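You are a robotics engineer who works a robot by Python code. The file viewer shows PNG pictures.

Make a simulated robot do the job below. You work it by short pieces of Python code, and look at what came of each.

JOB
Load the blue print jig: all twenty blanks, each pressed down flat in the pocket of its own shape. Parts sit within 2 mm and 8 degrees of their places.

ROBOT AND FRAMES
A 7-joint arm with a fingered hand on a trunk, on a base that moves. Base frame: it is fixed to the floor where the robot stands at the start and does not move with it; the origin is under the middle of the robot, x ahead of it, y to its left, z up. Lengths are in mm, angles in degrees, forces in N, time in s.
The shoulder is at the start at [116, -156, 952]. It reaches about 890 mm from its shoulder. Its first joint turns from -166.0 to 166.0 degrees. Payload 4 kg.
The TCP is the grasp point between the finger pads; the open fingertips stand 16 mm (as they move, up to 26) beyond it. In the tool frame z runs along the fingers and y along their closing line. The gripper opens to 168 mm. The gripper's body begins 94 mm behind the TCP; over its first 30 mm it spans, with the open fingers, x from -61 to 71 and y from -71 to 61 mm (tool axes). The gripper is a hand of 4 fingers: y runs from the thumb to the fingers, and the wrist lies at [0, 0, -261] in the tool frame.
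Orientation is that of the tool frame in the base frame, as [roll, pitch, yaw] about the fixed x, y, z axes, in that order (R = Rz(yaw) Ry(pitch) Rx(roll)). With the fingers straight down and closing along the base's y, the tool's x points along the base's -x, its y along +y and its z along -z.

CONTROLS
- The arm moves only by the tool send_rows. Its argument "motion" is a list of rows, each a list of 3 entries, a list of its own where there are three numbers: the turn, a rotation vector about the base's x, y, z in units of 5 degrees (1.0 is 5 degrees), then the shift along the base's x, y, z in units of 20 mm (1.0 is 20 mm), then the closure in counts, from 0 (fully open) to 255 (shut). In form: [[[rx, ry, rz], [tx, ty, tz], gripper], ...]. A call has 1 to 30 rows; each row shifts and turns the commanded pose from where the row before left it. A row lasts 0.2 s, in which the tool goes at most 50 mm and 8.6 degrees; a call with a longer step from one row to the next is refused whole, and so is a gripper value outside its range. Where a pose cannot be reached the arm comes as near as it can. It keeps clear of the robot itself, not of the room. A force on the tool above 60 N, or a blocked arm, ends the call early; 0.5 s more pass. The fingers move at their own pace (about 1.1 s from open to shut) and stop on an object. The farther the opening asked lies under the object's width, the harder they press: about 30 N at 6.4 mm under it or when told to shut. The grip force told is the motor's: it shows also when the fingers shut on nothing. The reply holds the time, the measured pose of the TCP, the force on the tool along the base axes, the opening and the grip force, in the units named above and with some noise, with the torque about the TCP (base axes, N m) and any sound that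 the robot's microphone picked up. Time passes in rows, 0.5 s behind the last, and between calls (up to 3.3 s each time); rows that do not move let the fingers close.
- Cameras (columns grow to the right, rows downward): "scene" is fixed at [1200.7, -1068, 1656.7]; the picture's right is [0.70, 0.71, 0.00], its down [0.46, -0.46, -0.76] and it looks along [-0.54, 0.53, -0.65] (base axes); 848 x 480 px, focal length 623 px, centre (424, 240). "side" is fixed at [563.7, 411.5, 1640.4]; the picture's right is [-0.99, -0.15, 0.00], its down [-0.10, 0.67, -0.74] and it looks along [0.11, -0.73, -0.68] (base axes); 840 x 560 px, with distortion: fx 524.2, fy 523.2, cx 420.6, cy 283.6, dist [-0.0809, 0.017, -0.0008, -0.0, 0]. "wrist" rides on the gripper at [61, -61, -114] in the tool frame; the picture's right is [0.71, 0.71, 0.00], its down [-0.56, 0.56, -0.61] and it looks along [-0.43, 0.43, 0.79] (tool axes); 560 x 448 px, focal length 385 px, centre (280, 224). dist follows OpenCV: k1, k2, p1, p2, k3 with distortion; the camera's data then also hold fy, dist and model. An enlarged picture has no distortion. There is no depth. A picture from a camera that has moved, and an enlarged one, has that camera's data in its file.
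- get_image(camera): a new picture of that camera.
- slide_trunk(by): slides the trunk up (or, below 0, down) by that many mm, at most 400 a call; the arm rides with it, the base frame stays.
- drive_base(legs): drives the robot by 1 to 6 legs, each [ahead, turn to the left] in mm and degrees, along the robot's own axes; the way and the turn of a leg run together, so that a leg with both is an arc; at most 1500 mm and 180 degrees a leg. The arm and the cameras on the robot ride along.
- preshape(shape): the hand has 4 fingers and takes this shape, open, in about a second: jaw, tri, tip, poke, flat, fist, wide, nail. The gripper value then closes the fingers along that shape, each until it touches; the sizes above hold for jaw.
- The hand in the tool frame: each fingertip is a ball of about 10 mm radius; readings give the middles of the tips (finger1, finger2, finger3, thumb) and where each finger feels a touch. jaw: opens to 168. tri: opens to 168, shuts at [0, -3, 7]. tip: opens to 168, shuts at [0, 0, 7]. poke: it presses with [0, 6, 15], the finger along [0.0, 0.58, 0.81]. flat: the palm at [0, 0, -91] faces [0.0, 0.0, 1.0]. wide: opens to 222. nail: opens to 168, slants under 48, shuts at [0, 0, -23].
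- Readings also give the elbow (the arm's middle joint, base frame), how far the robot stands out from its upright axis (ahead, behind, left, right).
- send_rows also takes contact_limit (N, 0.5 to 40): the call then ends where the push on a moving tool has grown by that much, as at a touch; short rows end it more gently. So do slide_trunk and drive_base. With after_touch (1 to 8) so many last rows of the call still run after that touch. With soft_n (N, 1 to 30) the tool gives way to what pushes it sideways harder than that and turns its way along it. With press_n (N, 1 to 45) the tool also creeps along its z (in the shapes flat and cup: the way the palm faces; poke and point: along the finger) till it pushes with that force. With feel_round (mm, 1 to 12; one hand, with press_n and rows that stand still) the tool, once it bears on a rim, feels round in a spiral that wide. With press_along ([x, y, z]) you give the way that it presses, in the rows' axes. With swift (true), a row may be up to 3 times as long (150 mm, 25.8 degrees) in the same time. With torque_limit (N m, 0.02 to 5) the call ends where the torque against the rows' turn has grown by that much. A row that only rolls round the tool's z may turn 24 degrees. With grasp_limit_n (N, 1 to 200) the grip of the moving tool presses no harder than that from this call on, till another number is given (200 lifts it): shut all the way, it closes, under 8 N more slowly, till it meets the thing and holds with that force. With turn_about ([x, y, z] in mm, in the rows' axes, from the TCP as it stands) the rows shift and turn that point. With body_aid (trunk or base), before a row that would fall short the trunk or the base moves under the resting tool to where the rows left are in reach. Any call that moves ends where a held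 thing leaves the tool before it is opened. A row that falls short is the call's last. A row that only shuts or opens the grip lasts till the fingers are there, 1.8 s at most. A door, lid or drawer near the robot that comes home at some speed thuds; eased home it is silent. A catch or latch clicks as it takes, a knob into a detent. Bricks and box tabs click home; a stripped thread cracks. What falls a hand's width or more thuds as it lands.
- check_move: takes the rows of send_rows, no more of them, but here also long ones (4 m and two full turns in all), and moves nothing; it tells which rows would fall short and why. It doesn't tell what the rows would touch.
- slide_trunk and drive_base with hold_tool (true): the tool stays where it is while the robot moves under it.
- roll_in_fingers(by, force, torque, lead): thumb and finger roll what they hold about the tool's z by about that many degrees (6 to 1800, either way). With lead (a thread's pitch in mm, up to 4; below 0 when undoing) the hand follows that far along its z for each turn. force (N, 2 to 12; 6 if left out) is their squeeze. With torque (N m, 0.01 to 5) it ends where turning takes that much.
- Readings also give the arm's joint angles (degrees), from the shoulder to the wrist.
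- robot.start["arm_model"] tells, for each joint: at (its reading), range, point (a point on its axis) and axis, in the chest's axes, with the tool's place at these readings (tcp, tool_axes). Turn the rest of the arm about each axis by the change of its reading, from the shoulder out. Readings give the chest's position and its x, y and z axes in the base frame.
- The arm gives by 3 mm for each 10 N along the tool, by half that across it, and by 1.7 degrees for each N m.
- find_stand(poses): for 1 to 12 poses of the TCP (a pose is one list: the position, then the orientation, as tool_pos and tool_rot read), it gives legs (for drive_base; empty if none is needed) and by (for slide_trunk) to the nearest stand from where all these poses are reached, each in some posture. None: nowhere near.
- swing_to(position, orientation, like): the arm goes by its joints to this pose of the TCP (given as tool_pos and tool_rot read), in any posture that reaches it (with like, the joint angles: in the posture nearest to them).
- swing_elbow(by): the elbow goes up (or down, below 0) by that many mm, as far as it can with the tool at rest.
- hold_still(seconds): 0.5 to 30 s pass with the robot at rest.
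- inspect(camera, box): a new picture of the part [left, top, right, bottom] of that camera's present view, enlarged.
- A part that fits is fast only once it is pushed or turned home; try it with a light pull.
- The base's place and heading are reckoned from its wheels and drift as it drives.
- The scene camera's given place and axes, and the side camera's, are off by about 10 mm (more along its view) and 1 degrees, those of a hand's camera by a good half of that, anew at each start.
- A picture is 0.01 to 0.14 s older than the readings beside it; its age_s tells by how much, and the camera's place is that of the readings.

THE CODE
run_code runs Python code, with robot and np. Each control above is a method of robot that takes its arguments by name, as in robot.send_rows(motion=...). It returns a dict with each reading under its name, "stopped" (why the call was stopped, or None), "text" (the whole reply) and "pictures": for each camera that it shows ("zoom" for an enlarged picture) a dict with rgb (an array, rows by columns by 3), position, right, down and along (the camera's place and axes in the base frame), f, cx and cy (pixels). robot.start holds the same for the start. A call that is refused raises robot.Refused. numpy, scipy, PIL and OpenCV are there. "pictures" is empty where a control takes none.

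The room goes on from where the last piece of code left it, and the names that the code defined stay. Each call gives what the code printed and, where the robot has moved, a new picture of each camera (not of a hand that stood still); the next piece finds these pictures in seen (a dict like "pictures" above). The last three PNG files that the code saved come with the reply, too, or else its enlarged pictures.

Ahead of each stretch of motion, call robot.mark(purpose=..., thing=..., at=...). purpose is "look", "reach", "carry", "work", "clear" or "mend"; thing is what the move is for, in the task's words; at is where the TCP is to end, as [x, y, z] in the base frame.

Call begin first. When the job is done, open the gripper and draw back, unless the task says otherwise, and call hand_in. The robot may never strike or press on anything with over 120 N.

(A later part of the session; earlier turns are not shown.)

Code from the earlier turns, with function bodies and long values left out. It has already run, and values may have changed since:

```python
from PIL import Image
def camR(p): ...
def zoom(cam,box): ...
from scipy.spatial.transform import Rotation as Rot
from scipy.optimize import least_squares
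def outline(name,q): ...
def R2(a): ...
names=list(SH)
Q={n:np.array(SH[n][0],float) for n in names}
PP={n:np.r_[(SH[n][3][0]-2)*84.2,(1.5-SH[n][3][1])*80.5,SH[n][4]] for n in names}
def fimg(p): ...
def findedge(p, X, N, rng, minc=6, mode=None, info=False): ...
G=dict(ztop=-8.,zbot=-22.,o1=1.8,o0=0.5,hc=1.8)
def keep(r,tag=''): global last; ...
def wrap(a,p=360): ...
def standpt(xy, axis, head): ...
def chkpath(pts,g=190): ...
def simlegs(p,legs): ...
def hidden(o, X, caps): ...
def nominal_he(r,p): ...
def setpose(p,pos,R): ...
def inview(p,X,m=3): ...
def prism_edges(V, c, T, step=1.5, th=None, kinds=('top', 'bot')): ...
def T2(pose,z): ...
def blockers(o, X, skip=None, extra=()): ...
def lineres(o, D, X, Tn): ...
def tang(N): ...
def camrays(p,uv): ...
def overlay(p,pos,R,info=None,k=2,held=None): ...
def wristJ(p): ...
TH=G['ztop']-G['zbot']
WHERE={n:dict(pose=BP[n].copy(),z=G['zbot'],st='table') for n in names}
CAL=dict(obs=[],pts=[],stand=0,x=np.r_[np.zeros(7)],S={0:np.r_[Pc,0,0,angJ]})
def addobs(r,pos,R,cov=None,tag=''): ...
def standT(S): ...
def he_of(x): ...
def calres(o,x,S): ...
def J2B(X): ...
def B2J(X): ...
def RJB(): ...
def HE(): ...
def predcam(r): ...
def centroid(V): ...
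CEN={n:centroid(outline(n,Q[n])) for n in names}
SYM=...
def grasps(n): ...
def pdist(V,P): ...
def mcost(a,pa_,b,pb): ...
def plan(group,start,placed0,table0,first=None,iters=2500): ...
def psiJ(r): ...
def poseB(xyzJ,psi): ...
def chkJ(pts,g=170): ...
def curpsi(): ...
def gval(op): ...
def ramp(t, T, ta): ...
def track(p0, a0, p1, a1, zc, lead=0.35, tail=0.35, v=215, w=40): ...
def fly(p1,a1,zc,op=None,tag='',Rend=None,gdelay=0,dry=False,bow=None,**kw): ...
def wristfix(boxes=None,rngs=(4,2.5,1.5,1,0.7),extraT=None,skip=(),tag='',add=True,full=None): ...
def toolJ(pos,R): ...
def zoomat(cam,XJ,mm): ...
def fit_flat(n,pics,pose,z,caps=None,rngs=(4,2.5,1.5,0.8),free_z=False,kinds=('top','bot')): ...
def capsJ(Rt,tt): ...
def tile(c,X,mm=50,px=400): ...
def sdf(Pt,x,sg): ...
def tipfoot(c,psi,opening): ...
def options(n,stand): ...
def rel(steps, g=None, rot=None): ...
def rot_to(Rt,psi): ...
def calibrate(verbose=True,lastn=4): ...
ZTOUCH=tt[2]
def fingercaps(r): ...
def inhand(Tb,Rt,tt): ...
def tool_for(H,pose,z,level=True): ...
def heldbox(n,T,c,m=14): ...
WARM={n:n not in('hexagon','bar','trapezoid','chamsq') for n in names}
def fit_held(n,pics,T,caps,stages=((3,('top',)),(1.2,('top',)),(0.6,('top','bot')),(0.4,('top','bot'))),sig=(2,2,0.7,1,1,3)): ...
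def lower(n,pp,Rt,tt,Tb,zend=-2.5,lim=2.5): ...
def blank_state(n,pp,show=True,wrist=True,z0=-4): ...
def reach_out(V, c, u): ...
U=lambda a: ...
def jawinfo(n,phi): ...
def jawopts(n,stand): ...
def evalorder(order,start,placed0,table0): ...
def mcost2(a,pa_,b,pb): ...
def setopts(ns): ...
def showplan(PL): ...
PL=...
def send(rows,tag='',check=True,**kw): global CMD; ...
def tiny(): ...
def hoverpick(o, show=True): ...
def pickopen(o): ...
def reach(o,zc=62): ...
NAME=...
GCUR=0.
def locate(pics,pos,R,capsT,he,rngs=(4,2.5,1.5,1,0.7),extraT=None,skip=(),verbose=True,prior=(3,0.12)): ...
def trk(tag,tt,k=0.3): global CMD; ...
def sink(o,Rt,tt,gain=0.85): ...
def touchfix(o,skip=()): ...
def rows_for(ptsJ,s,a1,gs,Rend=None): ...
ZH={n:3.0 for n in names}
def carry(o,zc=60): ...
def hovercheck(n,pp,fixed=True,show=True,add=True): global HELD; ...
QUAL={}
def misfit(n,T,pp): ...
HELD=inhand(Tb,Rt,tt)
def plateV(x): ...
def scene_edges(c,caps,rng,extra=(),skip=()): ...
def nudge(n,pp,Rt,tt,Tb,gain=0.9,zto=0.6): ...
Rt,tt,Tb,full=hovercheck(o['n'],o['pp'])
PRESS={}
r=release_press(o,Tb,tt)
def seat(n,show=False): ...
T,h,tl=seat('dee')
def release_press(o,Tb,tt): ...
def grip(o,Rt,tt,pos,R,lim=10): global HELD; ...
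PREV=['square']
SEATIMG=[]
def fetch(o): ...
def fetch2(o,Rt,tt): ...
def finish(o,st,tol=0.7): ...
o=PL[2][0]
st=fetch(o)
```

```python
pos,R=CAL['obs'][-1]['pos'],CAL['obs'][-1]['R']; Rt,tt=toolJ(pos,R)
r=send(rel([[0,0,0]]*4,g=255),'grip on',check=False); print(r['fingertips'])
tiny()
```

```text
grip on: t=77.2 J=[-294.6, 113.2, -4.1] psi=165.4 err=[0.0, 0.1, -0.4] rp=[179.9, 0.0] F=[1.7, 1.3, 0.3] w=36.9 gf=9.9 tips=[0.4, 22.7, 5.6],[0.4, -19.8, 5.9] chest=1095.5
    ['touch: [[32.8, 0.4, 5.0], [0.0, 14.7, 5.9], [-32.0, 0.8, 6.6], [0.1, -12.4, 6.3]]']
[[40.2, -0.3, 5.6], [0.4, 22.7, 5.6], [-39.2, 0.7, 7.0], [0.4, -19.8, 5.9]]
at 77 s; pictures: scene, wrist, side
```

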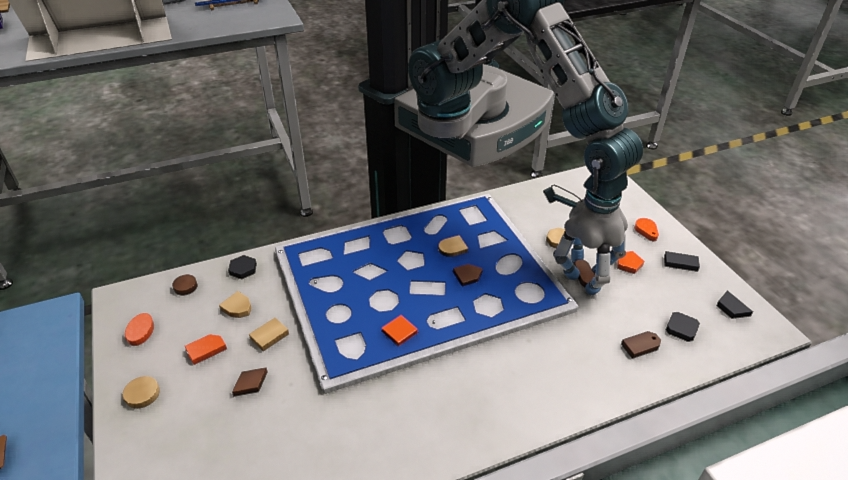

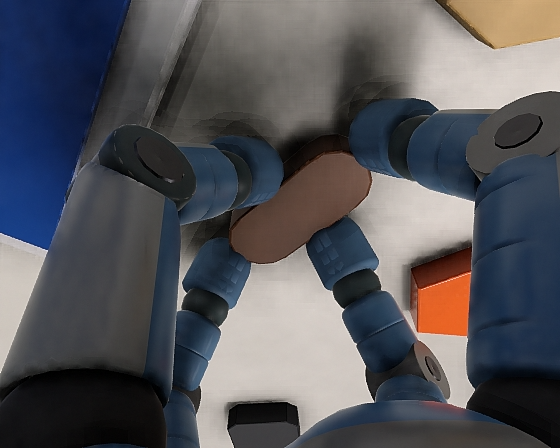

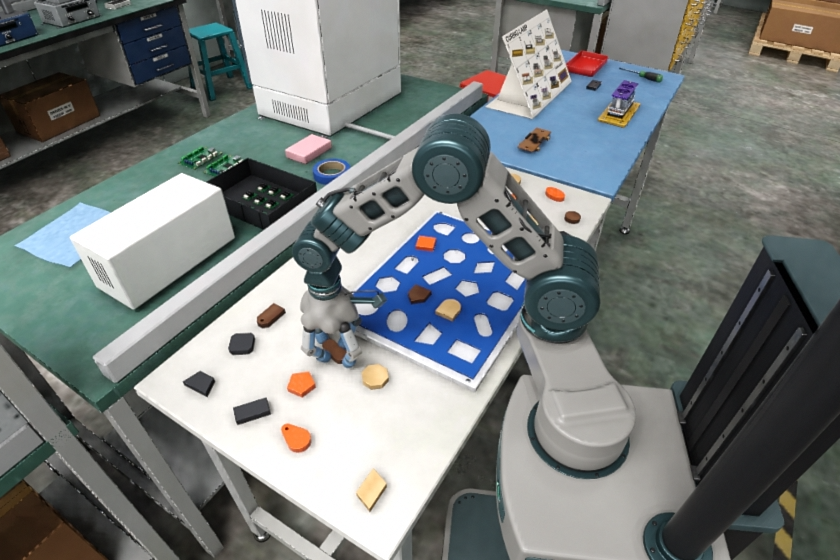

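```python
def track(p0,a0,p1,a1,zc,lead=0.35,tail=0.45,v=215,w=40):
    up,dn=max(zc-p0[2],0),max(zc-p1[2],0); D=np.linalg.norm(p1[:2]-p0[:2]); A_=abs(a1-a0)
    if p0[2]>zc: up=0; dn=p0[2]-p1[2]
    Tu=0.45+up/170 if up>0 else 0; Td=0.7+dn/140
    Th=max(D/v+0.5,A_/w+0.35,0.6)
    t1=lead if up>0 else 0; T=max(t1+Th+tail,Tu+Td*0.6,Td); N=int(np.ceil(T/0.2-0.15)); t=np.arange(1,N+1)/N*T
    Th=T-tail-t1; h=ramp(t-t1,Th,0.5); s=ramp(t-t1,Th,0.35)
    u=ramp(t-(T-Td),Td,0.5)
    z=p0[2]+up*ramp(t,Tu,0.35)-dn*u
    return np.c_[p0[:2]+h[:,None]*(p1[:2]-p0[:2]),z],s
def nudge(n,pp,Rt,tt,Tb,gain=None,zto=1.0):
    yaw=np.degrees(np.arctan2(Tb[0][1,0],Tb[0][0,0])); dy=wrap(pp[2]-yaw); dy=dy*0.9 if abs(dy)>0.3 and n not in('disc','coin') else 0
    d=pp[:2]-Tb[1][:2]; d=d*max(0.45,1-0.6/np.linalg.norm(d)); dz=min(0,zto-Tb[1][2])
    print('  nudge',np.round(d,2),round(dz,2),round(dy,2))
    robot.mark(purpose='carry',thing=NAME[n],at=J2B(tt+np.r_[d,dz]).round(0).tolist())
    return send(rel([[d[0]*.6,d[1]*.6,dz*.4],[d[0]*.4,d[1]*.4,dz*.6]],rot=([0,0,dy],[.6,.4])),'nudge '+n,check=False)
def inhandfit(o,Rt,tt,pos,R):
    global HELD
    n=o['n']; full=dict(robot.get_image(camera='wrist')['pictures']['wrist'])
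    Tb=T2(WHERE[n]['pose'],G['zbot']); wc=setpose(zoom('wrist',heldbox(n,Tb,setpose(full,pos,R))),pos,R)
    Tb,hi=fit_held(n,[wc],Tb,capsJ(Rt,tt)); print('  in hand moved',np.round(hi['x'],1).tolist(),{k:v for k,v in hi.items() if k in('n','mad','inl')})
    Image.fromarray(overlay(wc,pos,R,None,1,held=(n,Tb))).save('s1.png'); HELD=inhand(Tb,Rt,tt)
    return last['grasp_force']>3 and hi['inl']>0.8 and hi['n']>25 and np.abs(hi['x'][3:5]).max()<3
def grip(o,Rt,tt,pos,R,lim=10):
    n=o['n']; k=2+int(np.ceil(max(0,(pickopen(o)-min(o['wx'],o['wy']))/2-9)/13/0.2))
    r=send(rel([[0,0,0]]*k,g=255),'grip '+n,check=False,grasp_limit_n=lim)
    if r['grasp_force']<3: r=send(rel([[0,0,0]]*2,g=255),'grip on '+n,check=False)
    return inhandfit(o,Rt,tt,pos,R)
def finish(o,st,tol=0.95):
    n=o['n']; Rt,tt,Tb,full=st
    for i in range(3):
        assert QUAL['inl']>0.75 and QUAL['n']>50,'poor fit'
        if misfit(n,Tb,o['pp'])<(tol if Tb[1][2]<2.6 else 0.5) and Tb[1][2]<3.4: break
        nudge(n,o['pp'],Rt,tt,Tb,zto=1.2)
        Rt,tt,Tb,full=hovercheck(n,o['pp'],add=False)
    else: assert misfit(n,Tb,o['pp'])<1.1,'not centred'
    release_press(o,Tb,tt); PREV.append(n)
assert inhandfit(o,Rt,tt,pos,R)
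r=carry(o); st=hovercheck(o['n'],o['pp'])
```

```text
in hand moved [0.1, 1.5, -0.0, -0.1, 0.1, -0.0] {'n': 54, 'mad': 0.08, 'inl': 1.0}
carry stadium: t=80.4 J=[-81.6, -117.0, 22.4] psi=129.9 err=[-1.2, 0.4, 1.8] rp=[180.0, -0.2] F=[0.2, 0.4, 0.3] w=36.9 gf=10.2 tips=[0.4, 22.7, 5.6],[0.4, -19.8, 5.9] chest=1095.5
    ['touch: [[32.9, -0.5, 5.9], [-0.5, 15.8, 5.5], [-32.5, 0.2, 7.3], [0.6, -13.2, 6.0]]']
  wrist fix n=130 mad=0.03 inl=1.00 sd=[0.83, 0.33, 0.7, 0.19, 0.22, 0.1] vs pred [-0.46, 0.1, -0.58] [0.08, -0.03, -0.21]
  tool [-81.68, -117.31, 22.67] minus cmd [-1.08, -1.3, 2.01]
  wrist: off=[-1.03, -1.27] z=5.58 dyaw=-0.26 tilt=[0.09, 0.49] n=54 mad=0.05 inl=1.0 moved=[0.1, -0.0, 0.1, -0.1, -0.0, 0.0]
  all  : off=[-0.86, -0.69] z=5.06 dyaw=-0.30 tilt=[-0.06, 0.77] n=113 mad=0.11 inl=0.88 moved=[0.5, 0.3, -0.5, -0.3, 0.1, -0.0]
  worst overhang 1.11
at 80 s; pictures: scene, wrist, side, s1.png
```

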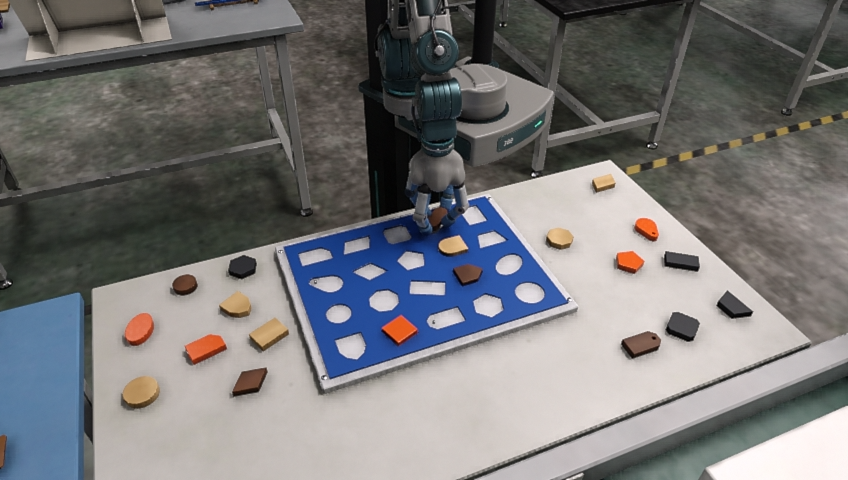

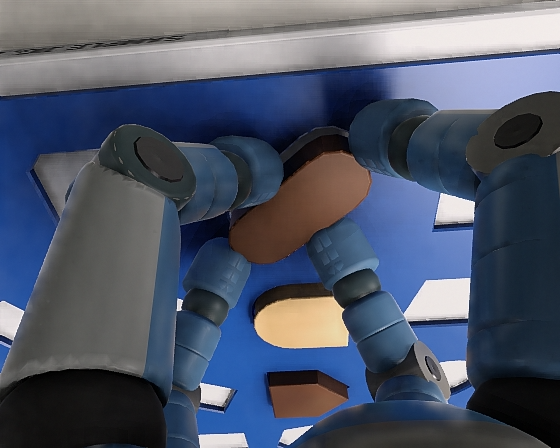

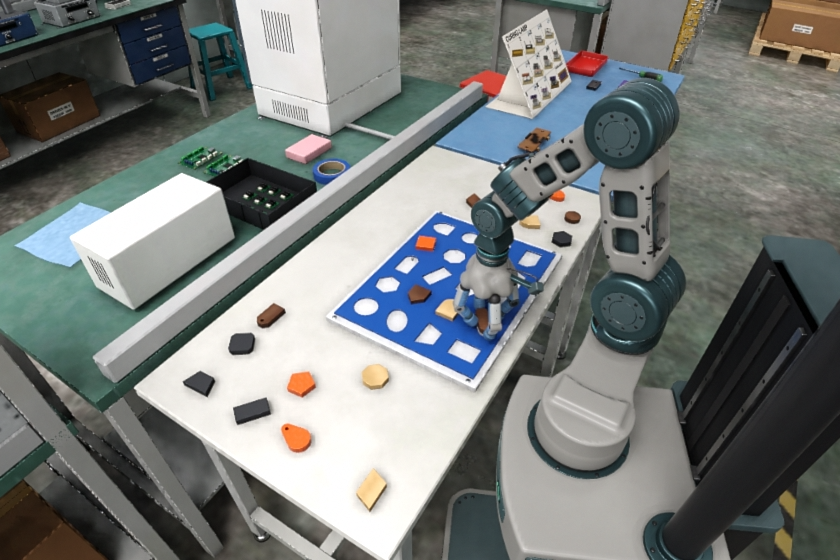

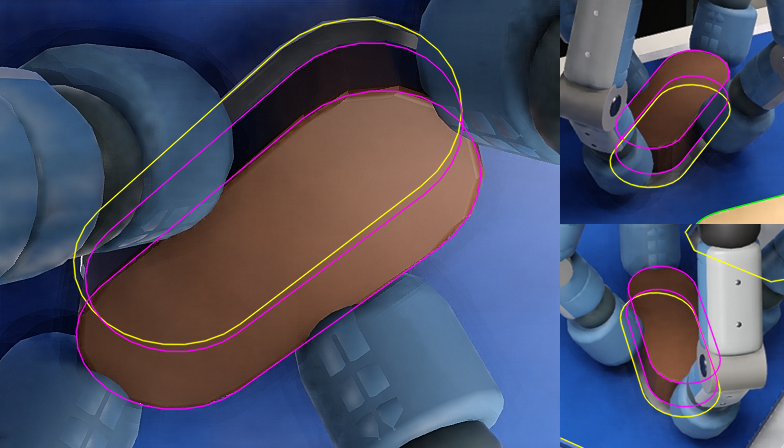

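```python
ZH['tag']=ZH['drop']=4.5
finish(o,st)
o=PL[3][0]; st=fetch(o)
```

```text
nudge [0.39 0.31] -3.86 0
nudge stadium: t=81.3 J=[-81.3, -114.5, 17.7] psi=129.9 err=[2.1, -0.7, -0.7] rp=[180.0, -0.1] F=[0.6, -0.8, 1.3] w=36.9 gf=10.0 tips=[0.4, 22.7, 5.6],[0.4, -19.8, 5.9] chest=1095.5
    ['touch: [[33.1, -0.4, 5.9], [0.3, 14.1, 6.0], [-33.7, 0.4, 7.2], [0.0, -13.4, 6.1]]']
  wrist fix n=117 mad=0.04 inl=1.00 sd=[0.68, 0.3, 0.62, 0.17, 0.18, 0.1] vs pred [-0.08, -0.75, -0.71] [0.08, -0.02, -0.25]
  tool [-80.99, -115.64, 17.91] minus cmd [-0.45, 0.45, 0.54]
  wrist: off=[-0.28, 0.74] z=0.49 dyaw=-0.41 tilt=[-0.28, 0.58] n=52 mad=0.06 inl=1.0 moved=[-0.3, -0.1, 0.2, -0.0, -0.2, -0.1]
  all  : off=[-0.32, 0.72] z=0.39 dyaw=-0.21 tilt=[-1.25, 2.02] n=127 mad=0.15 inl=0.81 moved=[-0.0, 0.0, -0.1, -1.7, 0.2, 0.2]
  worst overhang 0.81
release stadium: t=84.5 J=[-81.2, -113.7, 33.7] psi=129.9 err=[0.7, -0.4, -0.7] rp=[180.0, -0.2] F=[-0.7, 0.2, -0.9] w=43.5 gf=0.2 tips=[-0.4, 31.0, 6.2],[0.1, -31.1, 7.2] chest=1095.5
press stadium: t=86.4 J=[-81.5, -115.2, 26.4] psi=129.9 err=[-1.3, 0.8, 8.2] rp=[180.0, -0.1] F=[0.0, 0.3, 4.3] w=16.0 gf=0.0 tips=[0.0, 17.6, 7.1],[0.9, -18.2, 7.4] chest=1095.5 STOP stopped in row 7: the force on the tool changed by as much as was asked; the commanded pose now lies on the row's line, as far along as the tool got
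    ['touch: [[18.3, 0.3, 17.5], -, [-17.3, 0.1, 17.6], -]']
  pressed at [26.4  4.3]
reach drop: t=90.2 J=[-489.2, 52.2, 12.9] psi=164.3 err=[1.6, 0.1, -3.6] rp=[-179.8, 0.2] F=[1.3, -0.6, -0.4] w=71.1 gf=0.0 tips=[-0.2, 44.8, 6.7],[-0.3, -44.7, 7.4] chest=1096.1
  seat stadium: off=[-0.37, 0.08] top=8.82 dyaw=0.44 tilt=[0.4, -1.1] n=[89, 86] mad=0.05 inl=0.99
  wrist fix n=154 mad=0.05 inl=1.00 sd=[0.57, 0.38, 0.61, 0.16, 0.2, 0.1] vs pred [0.58, -0.14, 0.8] [-0.01, 0.01, 0.11]
  tool [-488.45, 51.46, 14.46] minus cmd [-0.75, 1.49, -2.04]
  drop: 123 edge points, 1.00 agree; to go [0.7, -1.5] turn 0.4
sink drop: t=92.7 J=[-488.0, 49.2, -3.6] psi=164.9 err=[-1.8, 0.2, 4.7] rp=[-179.9, 0.0] F=[0.2, -0.7, 0.1] w=71.1 gf=0.2 tips=[-0.2, 44.8, 6.7],[-0.3, -44.7, 7.4] chest=1096.1 STOP stopped in row 10: the force on the tool changed by as much as was asked; the commanded pose now lies on the row's line, as far along as the tool got
    ['touch: [[48.3, 1.0, 18.0], -, -, -]']
  wrist fix n=133 mad=0.06 inl=1.00 sd=[0.54, 0.35, 0.6, 0.16, 0.2, 0.12] vs pred [0.55, -0.02, -0.22] [0.05, -0.01, 0.01]
  tool [-487.15, 48.78, -3.0] minus cmd [0.13, -0.37, 0.59]
  off [ 0.5 -1.2]
grip drop: t=94.4 J=[-487.9, 49.2, -3.6] psi=164.9 err=[0.0, -0.1, 0.0] rp=[-179.9, 0.0] F=[0.4, 0.6, 0.8] w=42.4 gf=9.9 tips=[-0.1, 27.4, 6.0],[0.3, -25.2, 5.6] chest=1096.1
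    ['touch: [[30.4, 0.0, 6.9], [2.4, 20.0, 7.0], [-29.8, 2.1, 5.2], [2.3, -18.8, 5.8]]']
  in hand moved [-1.1, 0.5, -0.1, -0.2, -0.1, 0.3] {'n': 73, 'mad': 0.04, 'inl': 1.0}
carry drop: t=99.5 J=[171.8, -37.2, 22.6] psi=52.3 err=[0.2, -1.2, 0.5] rp=[179.8, 0.2] F=[0.0, 0.6, -1.1] w=42.4 gf=10.5 tips=[-0.1, 27.4, 6.0],[0.1, -26.0, 5.7] chest=1095.8
    ['touch: [[31.6, -0.6, 5.7], [0.5, 20.5, 5.9], [-30.3, 2.4, 5.9], [1.8, -17.7, 5.9]]']
  wrist fix n=169 mad=0.08 inl=0.96 sd=[0.35, 0.6, 0.57, 0.18, 0.13, 0.08] vs pred [-0.04, -1.15, 0.24] [0.1, 0.15, 0.1]
  tool [170.85, -38.12, 23.41] minus cmd [-0.59, -0.05, 1.12]
  wrist: off=[-0.38, 0.46] z=5.99 dyaw=0.84 tilt=[-0.41, 0.34] n=71 mad=0.05 inl=1.0 moved=[-0.1, 0.5, 0.4, -0.2, -0.4, 0.6]
  all  : off=[-0.28, 0.79] z=5.77 dyaw=0.68 tilt=[-0.26, 0.48] n=193 mad=0.11 inl=0.98 moved=[-0.1, 0.3, -0.2, -0.2, 0.1, -0.2]
  worst overhang 0.78
at 100 s; pictures: scene, wrist, side, s2.png, s1.png
```

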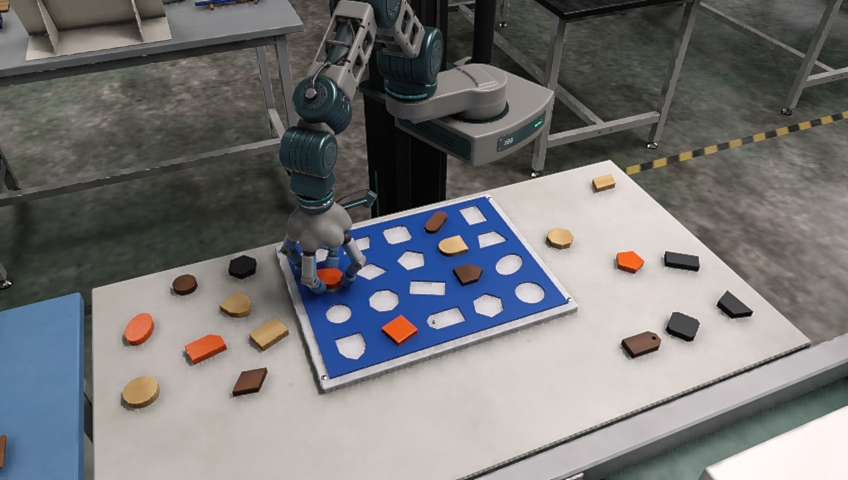

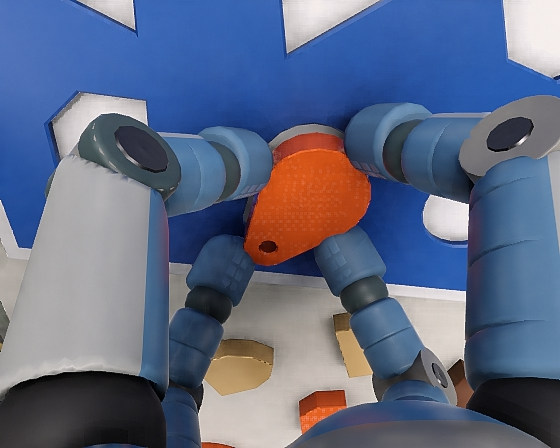

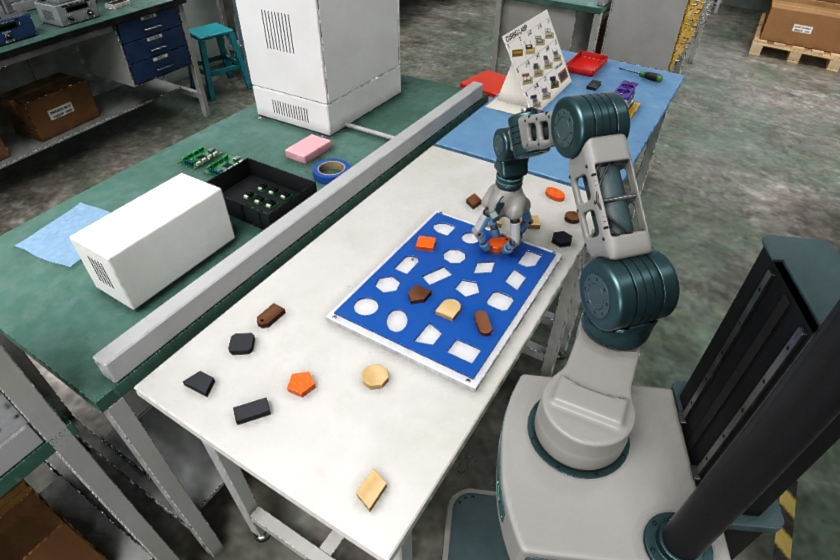

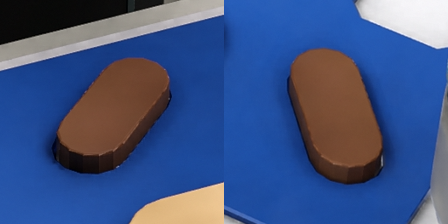

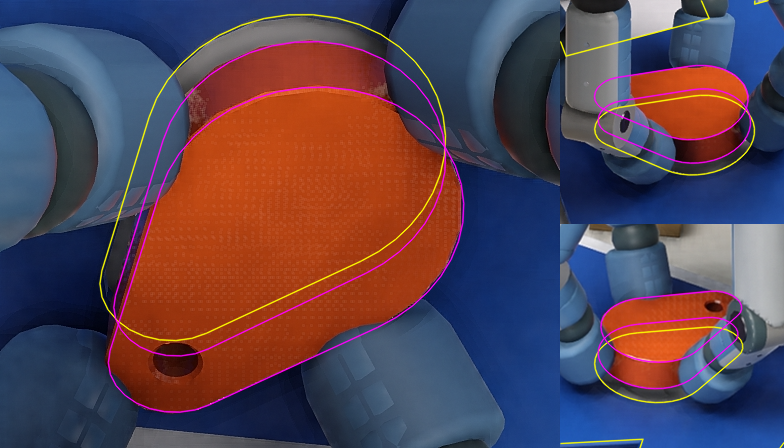

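```python
finish(o,st)
o=PL[4][0]; st=fetch(o)
```

```text
nudge [ 0.13 -0.35] -4.57 -0.61
nudge drop: t=100.4 J=[172.1, -36.5, 17.2] psi=51.8 err=[0.9, -0.6, -0.8] rp=[179.7, 0.1] F=[0.2, 0.3, -0.6] w=43.1 gf=10.1 tips=[-0.1, 27.4, 6.0],[0.1, -26.0, 5.7] chest=1095.8
    ['touch: [[30.5, 0.3, 5.6], [1.2, 20.2, 5.6], [-29.9, 1.9, 5.7], [1.8, -18.2, 5.6]]']
  wrist fix n=134 mad=0.07 inl=0.97 sd=[0.39, 0.53, 0.53, 0.17, 0.13, 0.08] vs pred [-0.37, -1.45, 1.01] [-0.02, 0.05, 0.08]
  tool [171.1, -38.0, 18.87] minus cmd [-0.29, 0.44, 0.84]
  wrist: off=[-0.18, 0.51] z=1.59 dyaw=0.36 tilt=[-0.31, 0.37] n=71 mad=0.06 inl=1.0 moved=[0.0, -0.4, 0.4, 0.1, 0.1, 0.2]
  all  : off=[-0.01, 0.77] z=1.52 dyaw=0.11 tilt=[-0.1, 0.13] n=186 mad=0.15 inl=0.97 moved=[0.0, 0.3, -0.1, 0.1, 0.3, -0.3]
  worst overhang 0.76
release drop: t=102.9 J=[171.6, -32.9, 33.9] psi=51.8 err=[0.2, -0.1, 1.0] rp=[179.7, 0.1] F=[-0.2, 0.0, 0.4] w=46.4 gf=0.3 tips=[-0.1, 30.6, 6.3],[0.1, -32.0, 5.8] chest=1095.8
press drop: t=105.3 J=[172.3, -33.2, 23.6] psi=51.8 err=[-0.5, -0.5, 5.3] rp=[179.7, 0.0] F=[-1.2, 0.8, 2.0] w=16.7 gf=9.2 tips=[-0.1, 10.8, 2.9],[-0.8, -11.2, 4.5] chest=1095.7 STOP stopped in row 9: the force on the tool changed by as much as was asked; the commanded pose now lies on the row's line, as far along as the tool got
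  pressed at [23.6  2. ]
reach chamsq: t=110.1 J=[-380.3, 290.6, 15.0] psi=36.1 err=[-0.5, 1.4, -1.5] rp=[-179.8, -0.1] F=[-0.1, -0.4, 0.2] w=59.2 gf=0.0 tips=[-0.2, 39.3, 6.1],[0.6, -39.5, 7.3] chest=1093.7
  seat drop: off=[-0.44, -0.41] top=8.84 dyaw=-0.04 tilt=[-0.2, -0.2] n=[78, 76] mad=0.05 inl=1.0
  wrist fix n=260 mad=0.03 inl=1.00 sd=[0.23, 0.55, 0.4, 0.19, 0.11, 0.06] vs pred [-0.6, 0.44, -0.44] [-0.01, -0.07, -0.16]
  tool [-381.38, 290.83, 15.44] minus cmd [-0.66, 1.02, -1.05]
  chamsq: 162 edge points, 1.00 agree; to go [0.7, -1.0] turn 0.3
sink chamsq: t=112.4 J=[-380.8, 289.3, -3.7] psi=36.0 err=[0.0, 1.1, 3.5] rp=[-179.9, -0.2] F=[0.1, -0.2, 2.5] w=59.2 gf=0.0 tips=[-0.2, 39.3, 6.1],[0.6, -39.5, 7.3] chest=1093.8
    ['touch: [-, [-2.4, 41.3, 17.7], [-40.4, -0.3, 17.6], [-1.6, -41.0, 18.4]]']
  wrist fix n=226 mad=0.04 inl=1.00 sd=[0.2, 0.67, 0.41, 0.26, 0.11, 0.07] vs pred [0.94, 0.0, -0.56] [-0.04, -0.02, -0.08]
  tool [-380.39, 289.18, -3.47] minus cmd [-0.04, -0.07, 2.61]
  off [ 0.3 -0.6]
Traceback (most recent call last):
  File "code59", line 3, in <module>
    o=PL[4][0]; st=fetch(o)
                   ~~~~~^^^
  File "code54", line 36, in fetch
    return fetch2(o,Rt,tt)
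  File "code54", line 39, in fetch2
    Rt,tt,pos,R,full=touchfix(o); assert r['stopped'] and abs(tt[2]-ZTOUCH)<1.5,'touch height'
                                         ^^^^^^^^^^^^^^^^^^^^^^^^^^^^^^^^^^^^^^
AssertionError: touch height
at 112 s; pictures: scene, wrist, side, s2.png, s1.png
```

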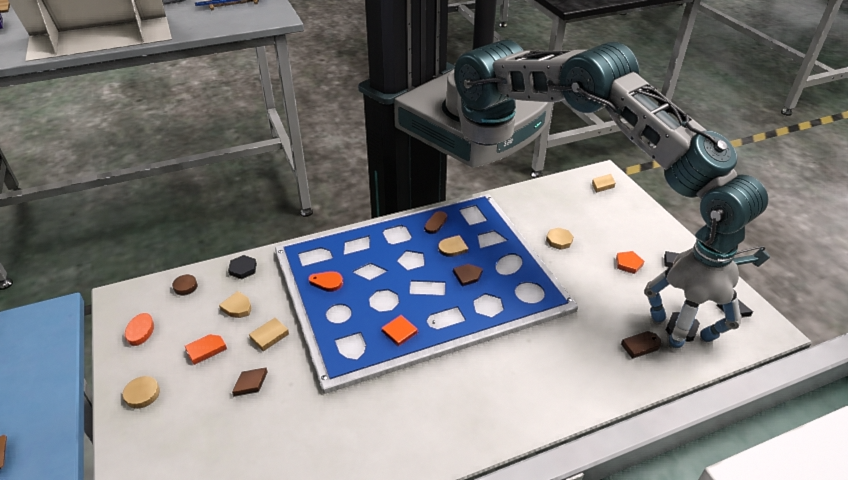

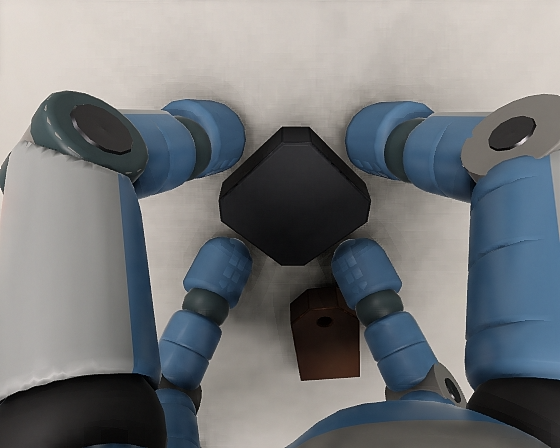

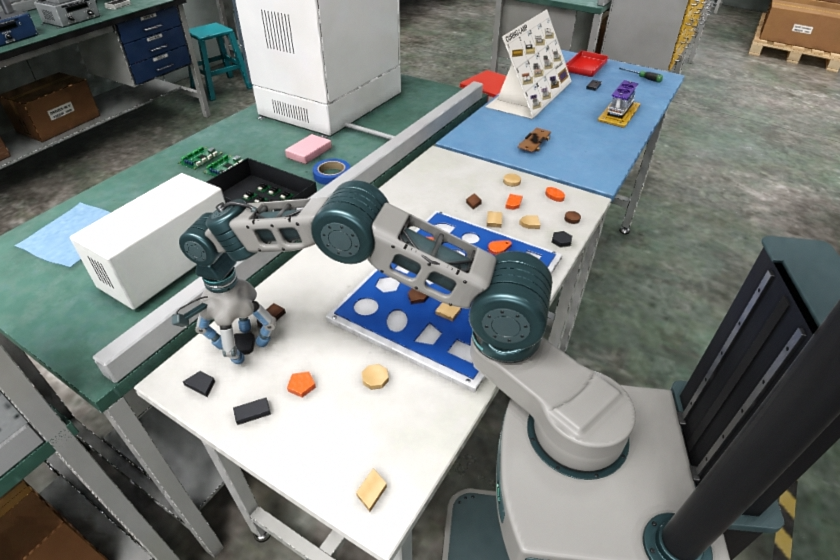

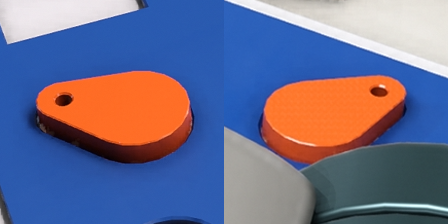

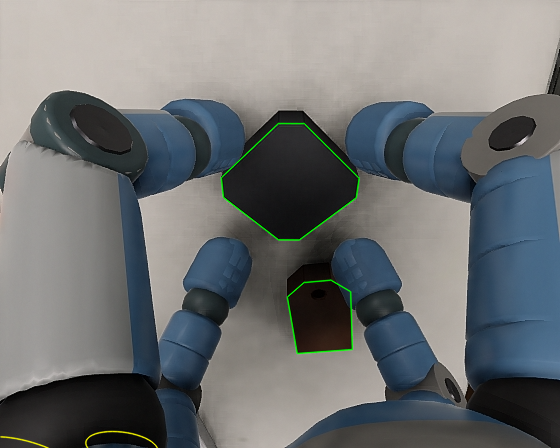

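```python
def release_press(o,Tb,tt):
    n=o['n']; z=Tb[1][2]; g0=GCUR; g1=gval(o['w']+5.5); g2=gval(17)
    dz=-max(0,z-0.8); rows=[]
    robot.mark(purpose='carry',thing=NAME[n],at=J2B(tt+[0,0,dz]).round(0).tolist())
    if dz<-0.4: rows+=rel([[0,0,dz*.6],[0,0,dz*.4]],g=g0)
    else: dz=0
    up=34.5-(tt[2]+dz); c=(o['pp'][:2]+R2(o['pp'][2])@CEN[n])-tt[:2]; c=c if np.linalg.norm(c)>3 else c*0
    rows+=rel([[0,0,0],[0,0,up*.25],[0,0,up*.5],[0,0,up*.25]],g=g1)
    r=send(rows,'release '+n,check=False)
    assert not r['stopped']
    WHERE[n]=dict(pose=np.array(o['pp']),z=8.9-TH,st='placed')
    robot.mark(purpose='work',thing=NAME[n],at=J2B(np.r_[tt[:2]+c,26.5]).round(0).tolist())
    r=send(rel([[c[0]*.4,c[1]*.4,-0.6],[c[0]*.4,c[1]*.4,-1.2],[c[0]*.2,c[1]*.2,-1.8],[0,0,-2.2]]+[[0,0,-1.6]]*7,g=g2),'press '+n,check=False,contact_limit=8,grasp_limit_n=200)
    PRESS[n]=(B2J(r['tool_pos'])[2],r['force'][2]); print('  pressed at',np.round(PRESS[n],1))
    return r
def sink(o,Rt,tt):
    d=o['cb']-tt[:2]; d=d*max(0.45,1-0.6/np.linalg.norm(d)); h=tt[2]-(ZTOUCH+2.4)
    steps=[[d[0]*.55,d[1]*.55,-h*.2],[d[0]*.45,d[1]*.45,-h*.25],[0,0,-h*.25],[0,0,-h*.2],[0,0,-h*.1]]+[[0,0,-1]]*8
    rv=rot_to(Rt,o['ps']); rv[:2]*=0.5
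    return send(rel(steps,rot=(rv,[.5,.5])),'sink '+o['n'],check=False,contact_limit=2.2)
def fetch2(o,Rt,tt):
    n=o['n']; r=sink(o,Rt,tt)
    Rt,tt,pos,R,full=touchfix(o); assert (r['stopped'] or r.get('touch')) and abs(tt[2]-ZTOUCH)<1.5,'touch height'
    assert grip(o,Rt,tt,pos,R),'grip'
    r=carry(o); assert not r['stopped']
    return hovercheck(n,o['pp'])
pos,R=CAL['obs'][-1]['pos'],CAL['obs'][-1]['R']; Rt,tt=toolJ(pos,R)
assert grip(o,Rt,tt,pos,R)
calibrate(lastn=0)
r=carry(o); st=hovercheck(o['n'],o['pp'])
```

```text
grip chamsq: t=113.3 J=[-381.6, 290.0, -2.8] psi=36.1 err=[0.9, 0.5, 0.9] rp=[-179.8, -0.2] F=[-0.2, -0.1, 3.0] w=43.6 gf=7.4 tips=[-0.5, 34.1, 6.8],[0.2, -31.5, 7.6] chest=1093.8
    ['touch: [[28.8, 1.2, 12.6], [-0.5, 28.9, 11.7], [-27.8, 0.8, 10.6], [-1.0, -27.3, 12.2]]']
  in hand moved [1.2, -0.6, -0.4, 0.1, 0.1, -0.0] {'n': 96, 'mad': 0.02, 'inl': 1.0}
  he [-2.09, -5.11, -3.3, 0.23, -0.04, -0.37, -5.65] S [614.43, -473.18, 841.57, 0.04, 0.01, -112.48]
     stand [ 0.92 -0.2   0.52] [-0.1   0.02 -0.  ]
     dee hover [-0.77 -0.12  0.17] [-0.01  0.1  -0.17]
     dee hover2 [0.4  0.64 0.1 ] [0.08 0.03 0.04]
     dee touch [ 0.36  0.88 -0.25] [-0.11 -0.02 -0.13]
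     dee pinch [ 0.16  0.89 -0.17] [-0.04 -0.07 -0.09]
     dee over [-0.3  -1.01  1.16] [0.06 0.05 0.08]
     dee over [ 0.2  -0.01 -0.68] [0.01 0.06 0.11]
     dee over [-0.23 -0.59 -0.85] [-0.01  0.05  0.09]
     square hover [ 0.42 -0.48  0.96] [ 0.27 -0.32  0.1 ]
     square touch [ 0.11  0.26 -0.27] [ 0.19 -0.09  0.09]
     square over [0.17 0.87 0.62] [-0.04  0.03 -0.02]
     square over [ 0.05  0.09 -0.86] [0.03 0.11 0.14]
     house hover [-1.47 -0.96 -0.29] [-0.31  0.04  0.26]
     house touch [-0.27 -0.01  0.94] [-0.31  0.25 -0.06]
     house over [-0.19 -0.69  0.26] [-0.02  0.01 -0.17]
     stadium hover [-0.66  0.48 -1.2 ] [-0.1  -0.1  -0.05]
     stadium touch [ 0.14 -0.35 -0.13] [-0.03 -0.16  0.03]
     stadium over [ 0.41 -0.22 -0.41] [-0.04 -0.03 -0.2 ]
     drop hover [-0.15 -0.03  0.92] [-0.01  0.04  0.12]
     drop touch [ 0.1  -0.29 -0.05] [-0.05 -0.    0.02]
     drop over [-0.34  0.43  0.12] [ 0.15 -0.18  0.1 ]
     chamsq hover [ 0.7   0.88 -0.08] [-0.01 -0.01 -0.16]
     chamsq touch [-0.18 -0.29 -0.29] [ 0.05 -0.01 -0.08]
carry chamsq: t=117.7 J=[0.3, -114.0, 20.4] psi=-0.3 err=[0.9, -0.4, -3.2] rp=[179.7, 0.1] F=[-0.8, -0.6, -0.4] w=44.9 gf=10.2 tips=[0.5, 32.1, 5.4],[0.7, -29.7, 6.5] chest=1098.3
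    ['touch: [[24.3, 0.1, 5.6], [0.0, 25.1, 5.7], [-25.1, 0.5, 5.6], [-0.1, -23.5, 6.2]]']
  wrist fix n=88 mad=0.03 inl=0.99 sd=[0.42, 0.53, 0.45, 0.2, 0.15, 0.11] vs pred [0.93, 0.46, -0.64] [-0.39, 0.08, 0.04]
  tool [0.69, -113.91, 20.75] minus cmd [-0.78, 1.75, -0.43]
  wrist: off=[-0.36, 1.69] z=3.84 dyaw=0.33 tilt=[-0.48, 0.71] n=75 mad=0.04 inl=1.0 moved=[0.4, 0.1, 0.8, -0.2, -0.2, 0.2]
  all  : off=[-0.72, 2.21] z=4.70 dyaw=0.47 tilt=[-0.62, -0.75] n=133 mad=0.09 inl=0.9 moved=[-0.4, 0.5, 0.9, 1.5, -0.1, 0.1]
  worst overhang 2.35
at 118 s; pictures: scene, wrist, side, s1.png
```

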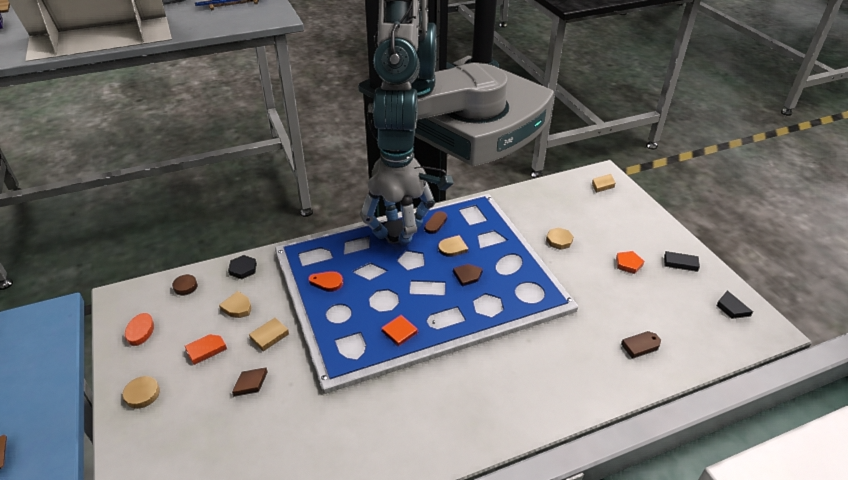

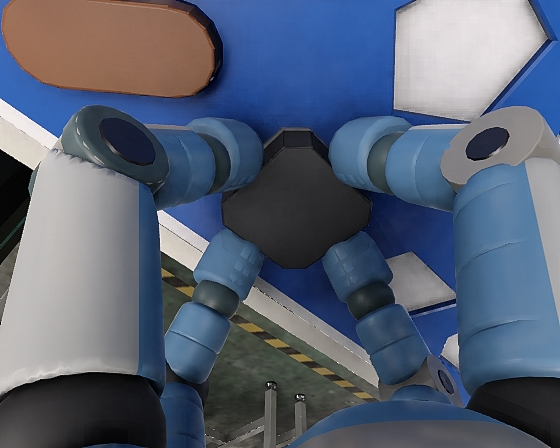

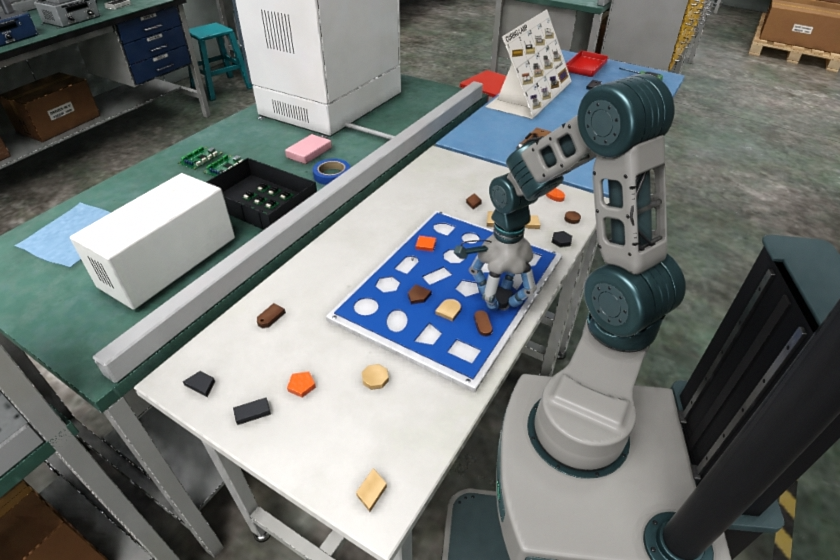

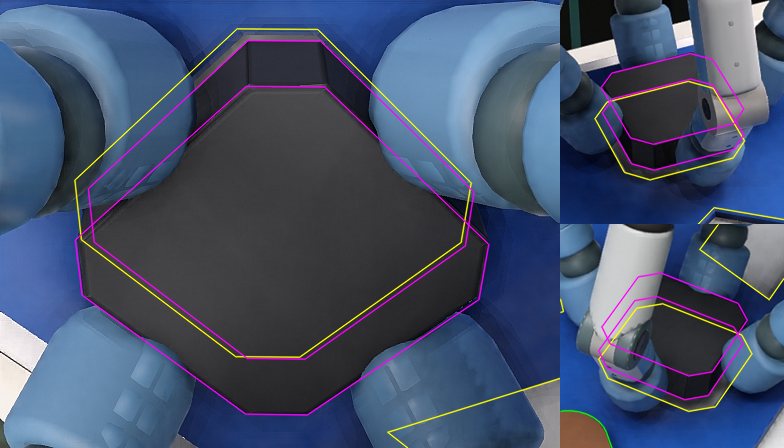

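```python
def calibrate_q(): calibrate(verbose=False)
def joint_fit(n,wc,fx,T,caps,cov,stages=((1.2,('top',)),(0.7,('top','bot')),(0.45,('top','bot'))),sig=(1.5,1.5,1.5,1.0,1.0,2)):
    V=outline(n,Q[n]); R0,t0=T; x=np.zeros(12); p0,C0=np.array(wc['position']),camR(wc); L=np.linalg.cholesky(np.linalg.inv(cov)*0.25).T
    def TT(y): return R0@Rot.from_rotvec(np.radians(y[3:6])).as_matrix(),t0+R0@y[:3]
    def WC(y): return p0+y[6:9],C0@Rot.from_rotvec(np.radians(y[9:])).as_matrix().T
    for rng,kinds in stages:
        R_,t_=TT(x); E=[]
        for i,c in enumerate([setpose(wc,*WC(x))]+fx):
            for kind,X,N in prism_edges(V,c,(R_,t_),0.8,kinds=kinds):
                Xw,Nw=X@R_.T+t_,N@R_.T; o_=np.array(c['position']); m=inview(c,Xw,6)&~hidden(o_,Xw,caps)&~blockers(o_,Xw,n)
                if m.sum()<2: continue
                uv,ok,st_,ci,co=findedge(c,Xw[m],Nw[m],rng if i else min(rng,0.7),4,mode=[-.7,0,.7] if WARM[n] else [.3,.3,.8],info=True)
                ch=(ci[:,0]-ci[:,2])/(ci[:,0]+ci[:,2]+10); ok&=(ch>0.06) if WARM[n] else (np.abs(ch)<0.2)
                if ok.any(): E.append((o_,camrays(c,uv[ok]),X[m][ok],tang(N[m][ok]),i,camR(c),1.0 if kind=='top' else 0.6))
        def parts(y):
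            R_,t_=TT(y); pw,Cw=WC(y)
            return [lineres(pw if e[4]==0 else e[0],e[1]@(Cw if e[4]==0 else e[5]),e[2]@R_.T+t_,e[3]@R_.T) for e in E]
        wts=[np.full(len(e[1]),e[6]) for e in E]
        for it in range(4):
            s=least_squares(lambda y: np.concatenate([r*w for r,w in zip(parts(y),wts)]+[y[:6]/np.array(sig)*0.25,L@y[6:]*0.6]),x); x=s.x
            wts=[e[6]/np.sqrt(1+(r/max(0.12,rng/5))**2) for r,e in zip(parts(x),E)]
    rr=np.concatenate(parts(x)); ns=[sum(len(e[1]) for e in E if e[4]==i) for i in range(3)]
    return TT(x),WC(x),dict(x=x,n=len(rr),ns=ns,mad=round(float(1.48*np.median(np.abs(rr))),2),inl=round(float((np.abs(rr)<.3).mean()),2))
def hovercheck(n,pp,add=True):
    global HELD
    pos,R,info,pics,full=wristfix([[0,0,280,224],[280,0,560,224],[150,224,430,448]],extraT=(n,HELD),tag=n+' over',add=False)
    Rt,tt=toolJ(pos,R); T=(Rt@HELD[0],Rt@HELD[1]+tt); caps=capsJ(Rt,tt)
    wc=setpose(zoom('wrist',heldbox(n,T,setpose(full,pos,R))),pos,R); fimg(wc)
    T1,h1=fit_held(n,[wc],T,caps); w1=T1[1].copy()
    fx=[zoomat('scene',T1[1]+[0,0,6],85),zoomat('side',T1[1]+[0,0,6],85)]
    T1,(pos,R),h=joint_fit(n,wc,fx,T1,caps,info['cov'])
    Rt,tt=toolJ(pos,R); trk(n+' over',tt); HELD=inhand(T1,Rt,tt)
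    if add: addobs(last,pos,R,info['cov'],n+' over')
    yaw=np.degrees(np.arctan2(T1[0][1,0],T1[0][0,0]))
    print(f"  held: off={np.round(T1[1][:2]-pp[:2],2).tolist()} z={T1[1][2]:.2f} dyaw={wrap(yaw-pp[2]):.2f} tilt={np.round(np.degrees(T1[0][:2,2]),1).tolist()} n={h['ns']} mad={h['mad']} inl={h['inl']} vs wrist {np.round(T1[1]-w1,1).tolist()} overhang {misfit(n,T1,pp):.2f}")
    ims=[overlay(wc,pos,R,None,1,held=(n,T1))]
    for c in fx:
        t=tile(c,T1[1]+[0,0,6],90,224); ims.append(overlay(t,t['position'],camR(t),None,1,held=(n,T1)))
    Image.fromarray(np.hstack([ims[0],np.vstack(ims[1:])])).save('s1.png'); QUAL.update(h)
    return Rt,tt,T1,full
st=hovercheck(o['n'],o['pp'],add=False)
finish(o,st)
o=PL[5][0]; st=fetch(o)
```

```text
wrist fix n=88 mad=0.03 inl=0.99 sd=[0.42, 0.54, 0.46, 0.2, 0.15, 0.11] vs pred [0.93, 0.46, -0.63] [-0.39, 0.08, 0.04]
  tool [0.45, -113.91, 21.1] minus cmd [-0.79, 1.24, 0.04]
  held: off=[-0.92, 2.0] z=4.67 dyaw=0.53 tilt=[-0.5, -0.0] n=[74, 35, 32] mad=0.11 inl=0.96 vs wrist [-0.6, 0.3, 0.8] overhang 2.16
  nudge [ 0.67 -1.46] -3.47 -0.48
nudge chamsq: t=118.6 J=[1.6, -116.9, 17.0] psi=-0.7 err=[-1.6, -0.0, 0.1] rp=[179.7, 0.0] F=[0.1, 0.4, -0.6] w=44.9 gf=9.8 tips=[0.5, 32.1, 5.4],[0.7, -29.7, 6.5] chest=1098.3
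    ['touch: [[23.0, 0.1, 5.7], [-0.5, 25.0, 5.2], [-24.6, 0.3, 6.4], [-0.6, -23.4, 6.0]]']
  wrist fix n=84 mad=0.05 inl=1.00 sd=[0.59, 0.96, 0.8, 0.37, 0.16, 0.14] vs pred [0.16, 0.29, 0.78] [0.07, 0.12, -0.05]
  tool [1.04, -116.13, 18.43] minus cmd [-0.63, 0.11, 0.85]
  held: off=[-0.12, -0.3] z=1.65 dyaw=-0.14 tilt=[-0.3, 0.2] n=[82, 34, 31] mad=0.04 inl=0.99 vs wrist [-0.0, 0.0, 0.2] overhang 0.34
release chamsq: t=120.7 J=[2.2, -116.5, 34.1] psi=-0.7 err=[0.1, -0.7, 0.9] rp=[179.6, 0.0] F=[-0.5, 0.1, -0.2] w=54.9 gf=0.1 tips=[0.4, 36.1, 6.2],[0.5, -35.8, 6.6] chest=1098.3
press chamsq: t=124.2 J=[3.4, -116.5, 27.1] psi=-0.7 err=[-0.4, -1.1, 10.0] rp=[179.7, 0.2] F=[-0.3, 0.5, 1.1] w=17.7 gf=0.2 tips=[0.3, 17.5, 5.9],[-0.4, -18.1, 6.9] chest=1098.2 STOP stopped in row 9: the force on the tool changed by as much as was asked; the commanded pose now lies on the row's line, as far along as the tool got
    ['touch: [[18.2, -4.7, 17.7], -, [-17.6, -4.3, 17.8], -]']
  pressed at [27.1  1.1]
reach octagon: t=127.5 J=[-305.7, 6.2, 14.5] psi=-3.6 err=[1.3, 2.7, -1.9] rp=[-179.9, -0.2] F=[0.2, 0.9, 1.2] w=60.7 gf=0.1 tips=[0.0, 40.5, 7.8],[0.2, -40.7, 6.0] chest=1098.3
  seat chamsq: off=[0.05, 0.22] top=8.88 dyaw=-0.51 tilt=[-0.0, -0.0] n=[96, 96] mad=0.04 inl=1.0
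  wrist fix n=200 mad=0.07 inl=1.00 sd=[0.69, 0.75, 0.68, 0.21, 0.32, 0.26] vs pred [-2.65, -0.8, -0.7] [0.1, -0.44, 0.03]
  tool [-307.82, 5.96, 14.88] minus cmd [-3.19, -0.33, -1.62]
  octagon: 164 edge points, 1.00 agree; to go [3.2, 0.3] turn 0.1
sink octagon: t=130.4 J=[-303.6, 6.2, -3.8] psi=-3.6 err=[-0.1, 0.5, 5.6] rp=[-179.9, -0.2] F=[-0.7, -0.3, 0.3] w=60.7 gf=0.0 tips=[0.0, 40.5, 7.8],[0.2, -40.7, 6.0] chest=1098.2 STOP stopped in row 12: the force on the tool changed by as much as was asked; the commanded pose now lies on the row's line, as far along as the tool got
    ['touch: [-, -, [-41.0, 1.4, 18.2], -]']
  wrist fix n=142 mad=0.06 inl=1.00 sd=[0.56, 0.76, 0.66, 0.2, 0.37, 0.46] vs pred [0.03, -1.03, -0.29] [-0.01, -0.33, 0.13]
  tool [-303.08, 5.62, -3.01] minus cmd [-0.1, -0.84, 0.74]
  off [ 1.5 -0.7]
grip octagon: t=131.7 J=[-303.5, 6.2, -3.9] psi=-3.6 err=[0.0, -0.1, -0.1] rp=[-179.8, -0.2] F=[0.6, 0.5, 0.3] w=47.7 gf=10.3 tips=[0.3, 32.2, 6.1],[0.0, -31.9, 6.0] chest=1098.2
    ['touch: [[24.7, 0.4, 6.0], [0.2, 25.6, 6.4], [-25.1, -0.8, 7.1], [0.2, -25.1, 6.4]]']
  in hand moved [1.5, -1.2, 0.7, 0.6, 0.0, -0.3] {'n': 94, 'mad': 0.02, 'inl': 1.0}
carry octagon: t=135.2 J=[88.9, 44.3, 20.7] psi=-12.1 err=[-1.5, -1.2, 0.6] rp=[-179.8, 0.1] F=[0.8, 0.1, 0.0] w=47.7 gf=9.8 tips=[0.3, 32.2, 6.1],[0.0, -31.9, 6.0] chest=1098.3
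    ['touch: [[24.1, 0.1, 6.5], [0.9, 24.8, 5.8], [-24.8, 0.1, 5.2], [-0.1, -25.1, 6.1]]']
  wrist fix n=184 mad=0.05 inl=0.99 sd=[0.43, 0.29, 0.27, 0.11, 0.13, 0.05] vs pred [-0.32, -0.92, -0.32] [0.06, 0.16, -0.04]
  tool [88.01, 43.79, 20.86] minus cmd [0.32, -1.38, 0.37]
  held: off=[0.22, -1.34] z=3.88 dyaw=0.32 tilt=[0.7, -0.4] n=[91, 17, 65] mad=0.05 inl=1.0 vs wrist [0.2, -0.2, -0.1] overhang 1.31
at 135 s; pictures: scene, wrist, side, s2.png, s1.png
```

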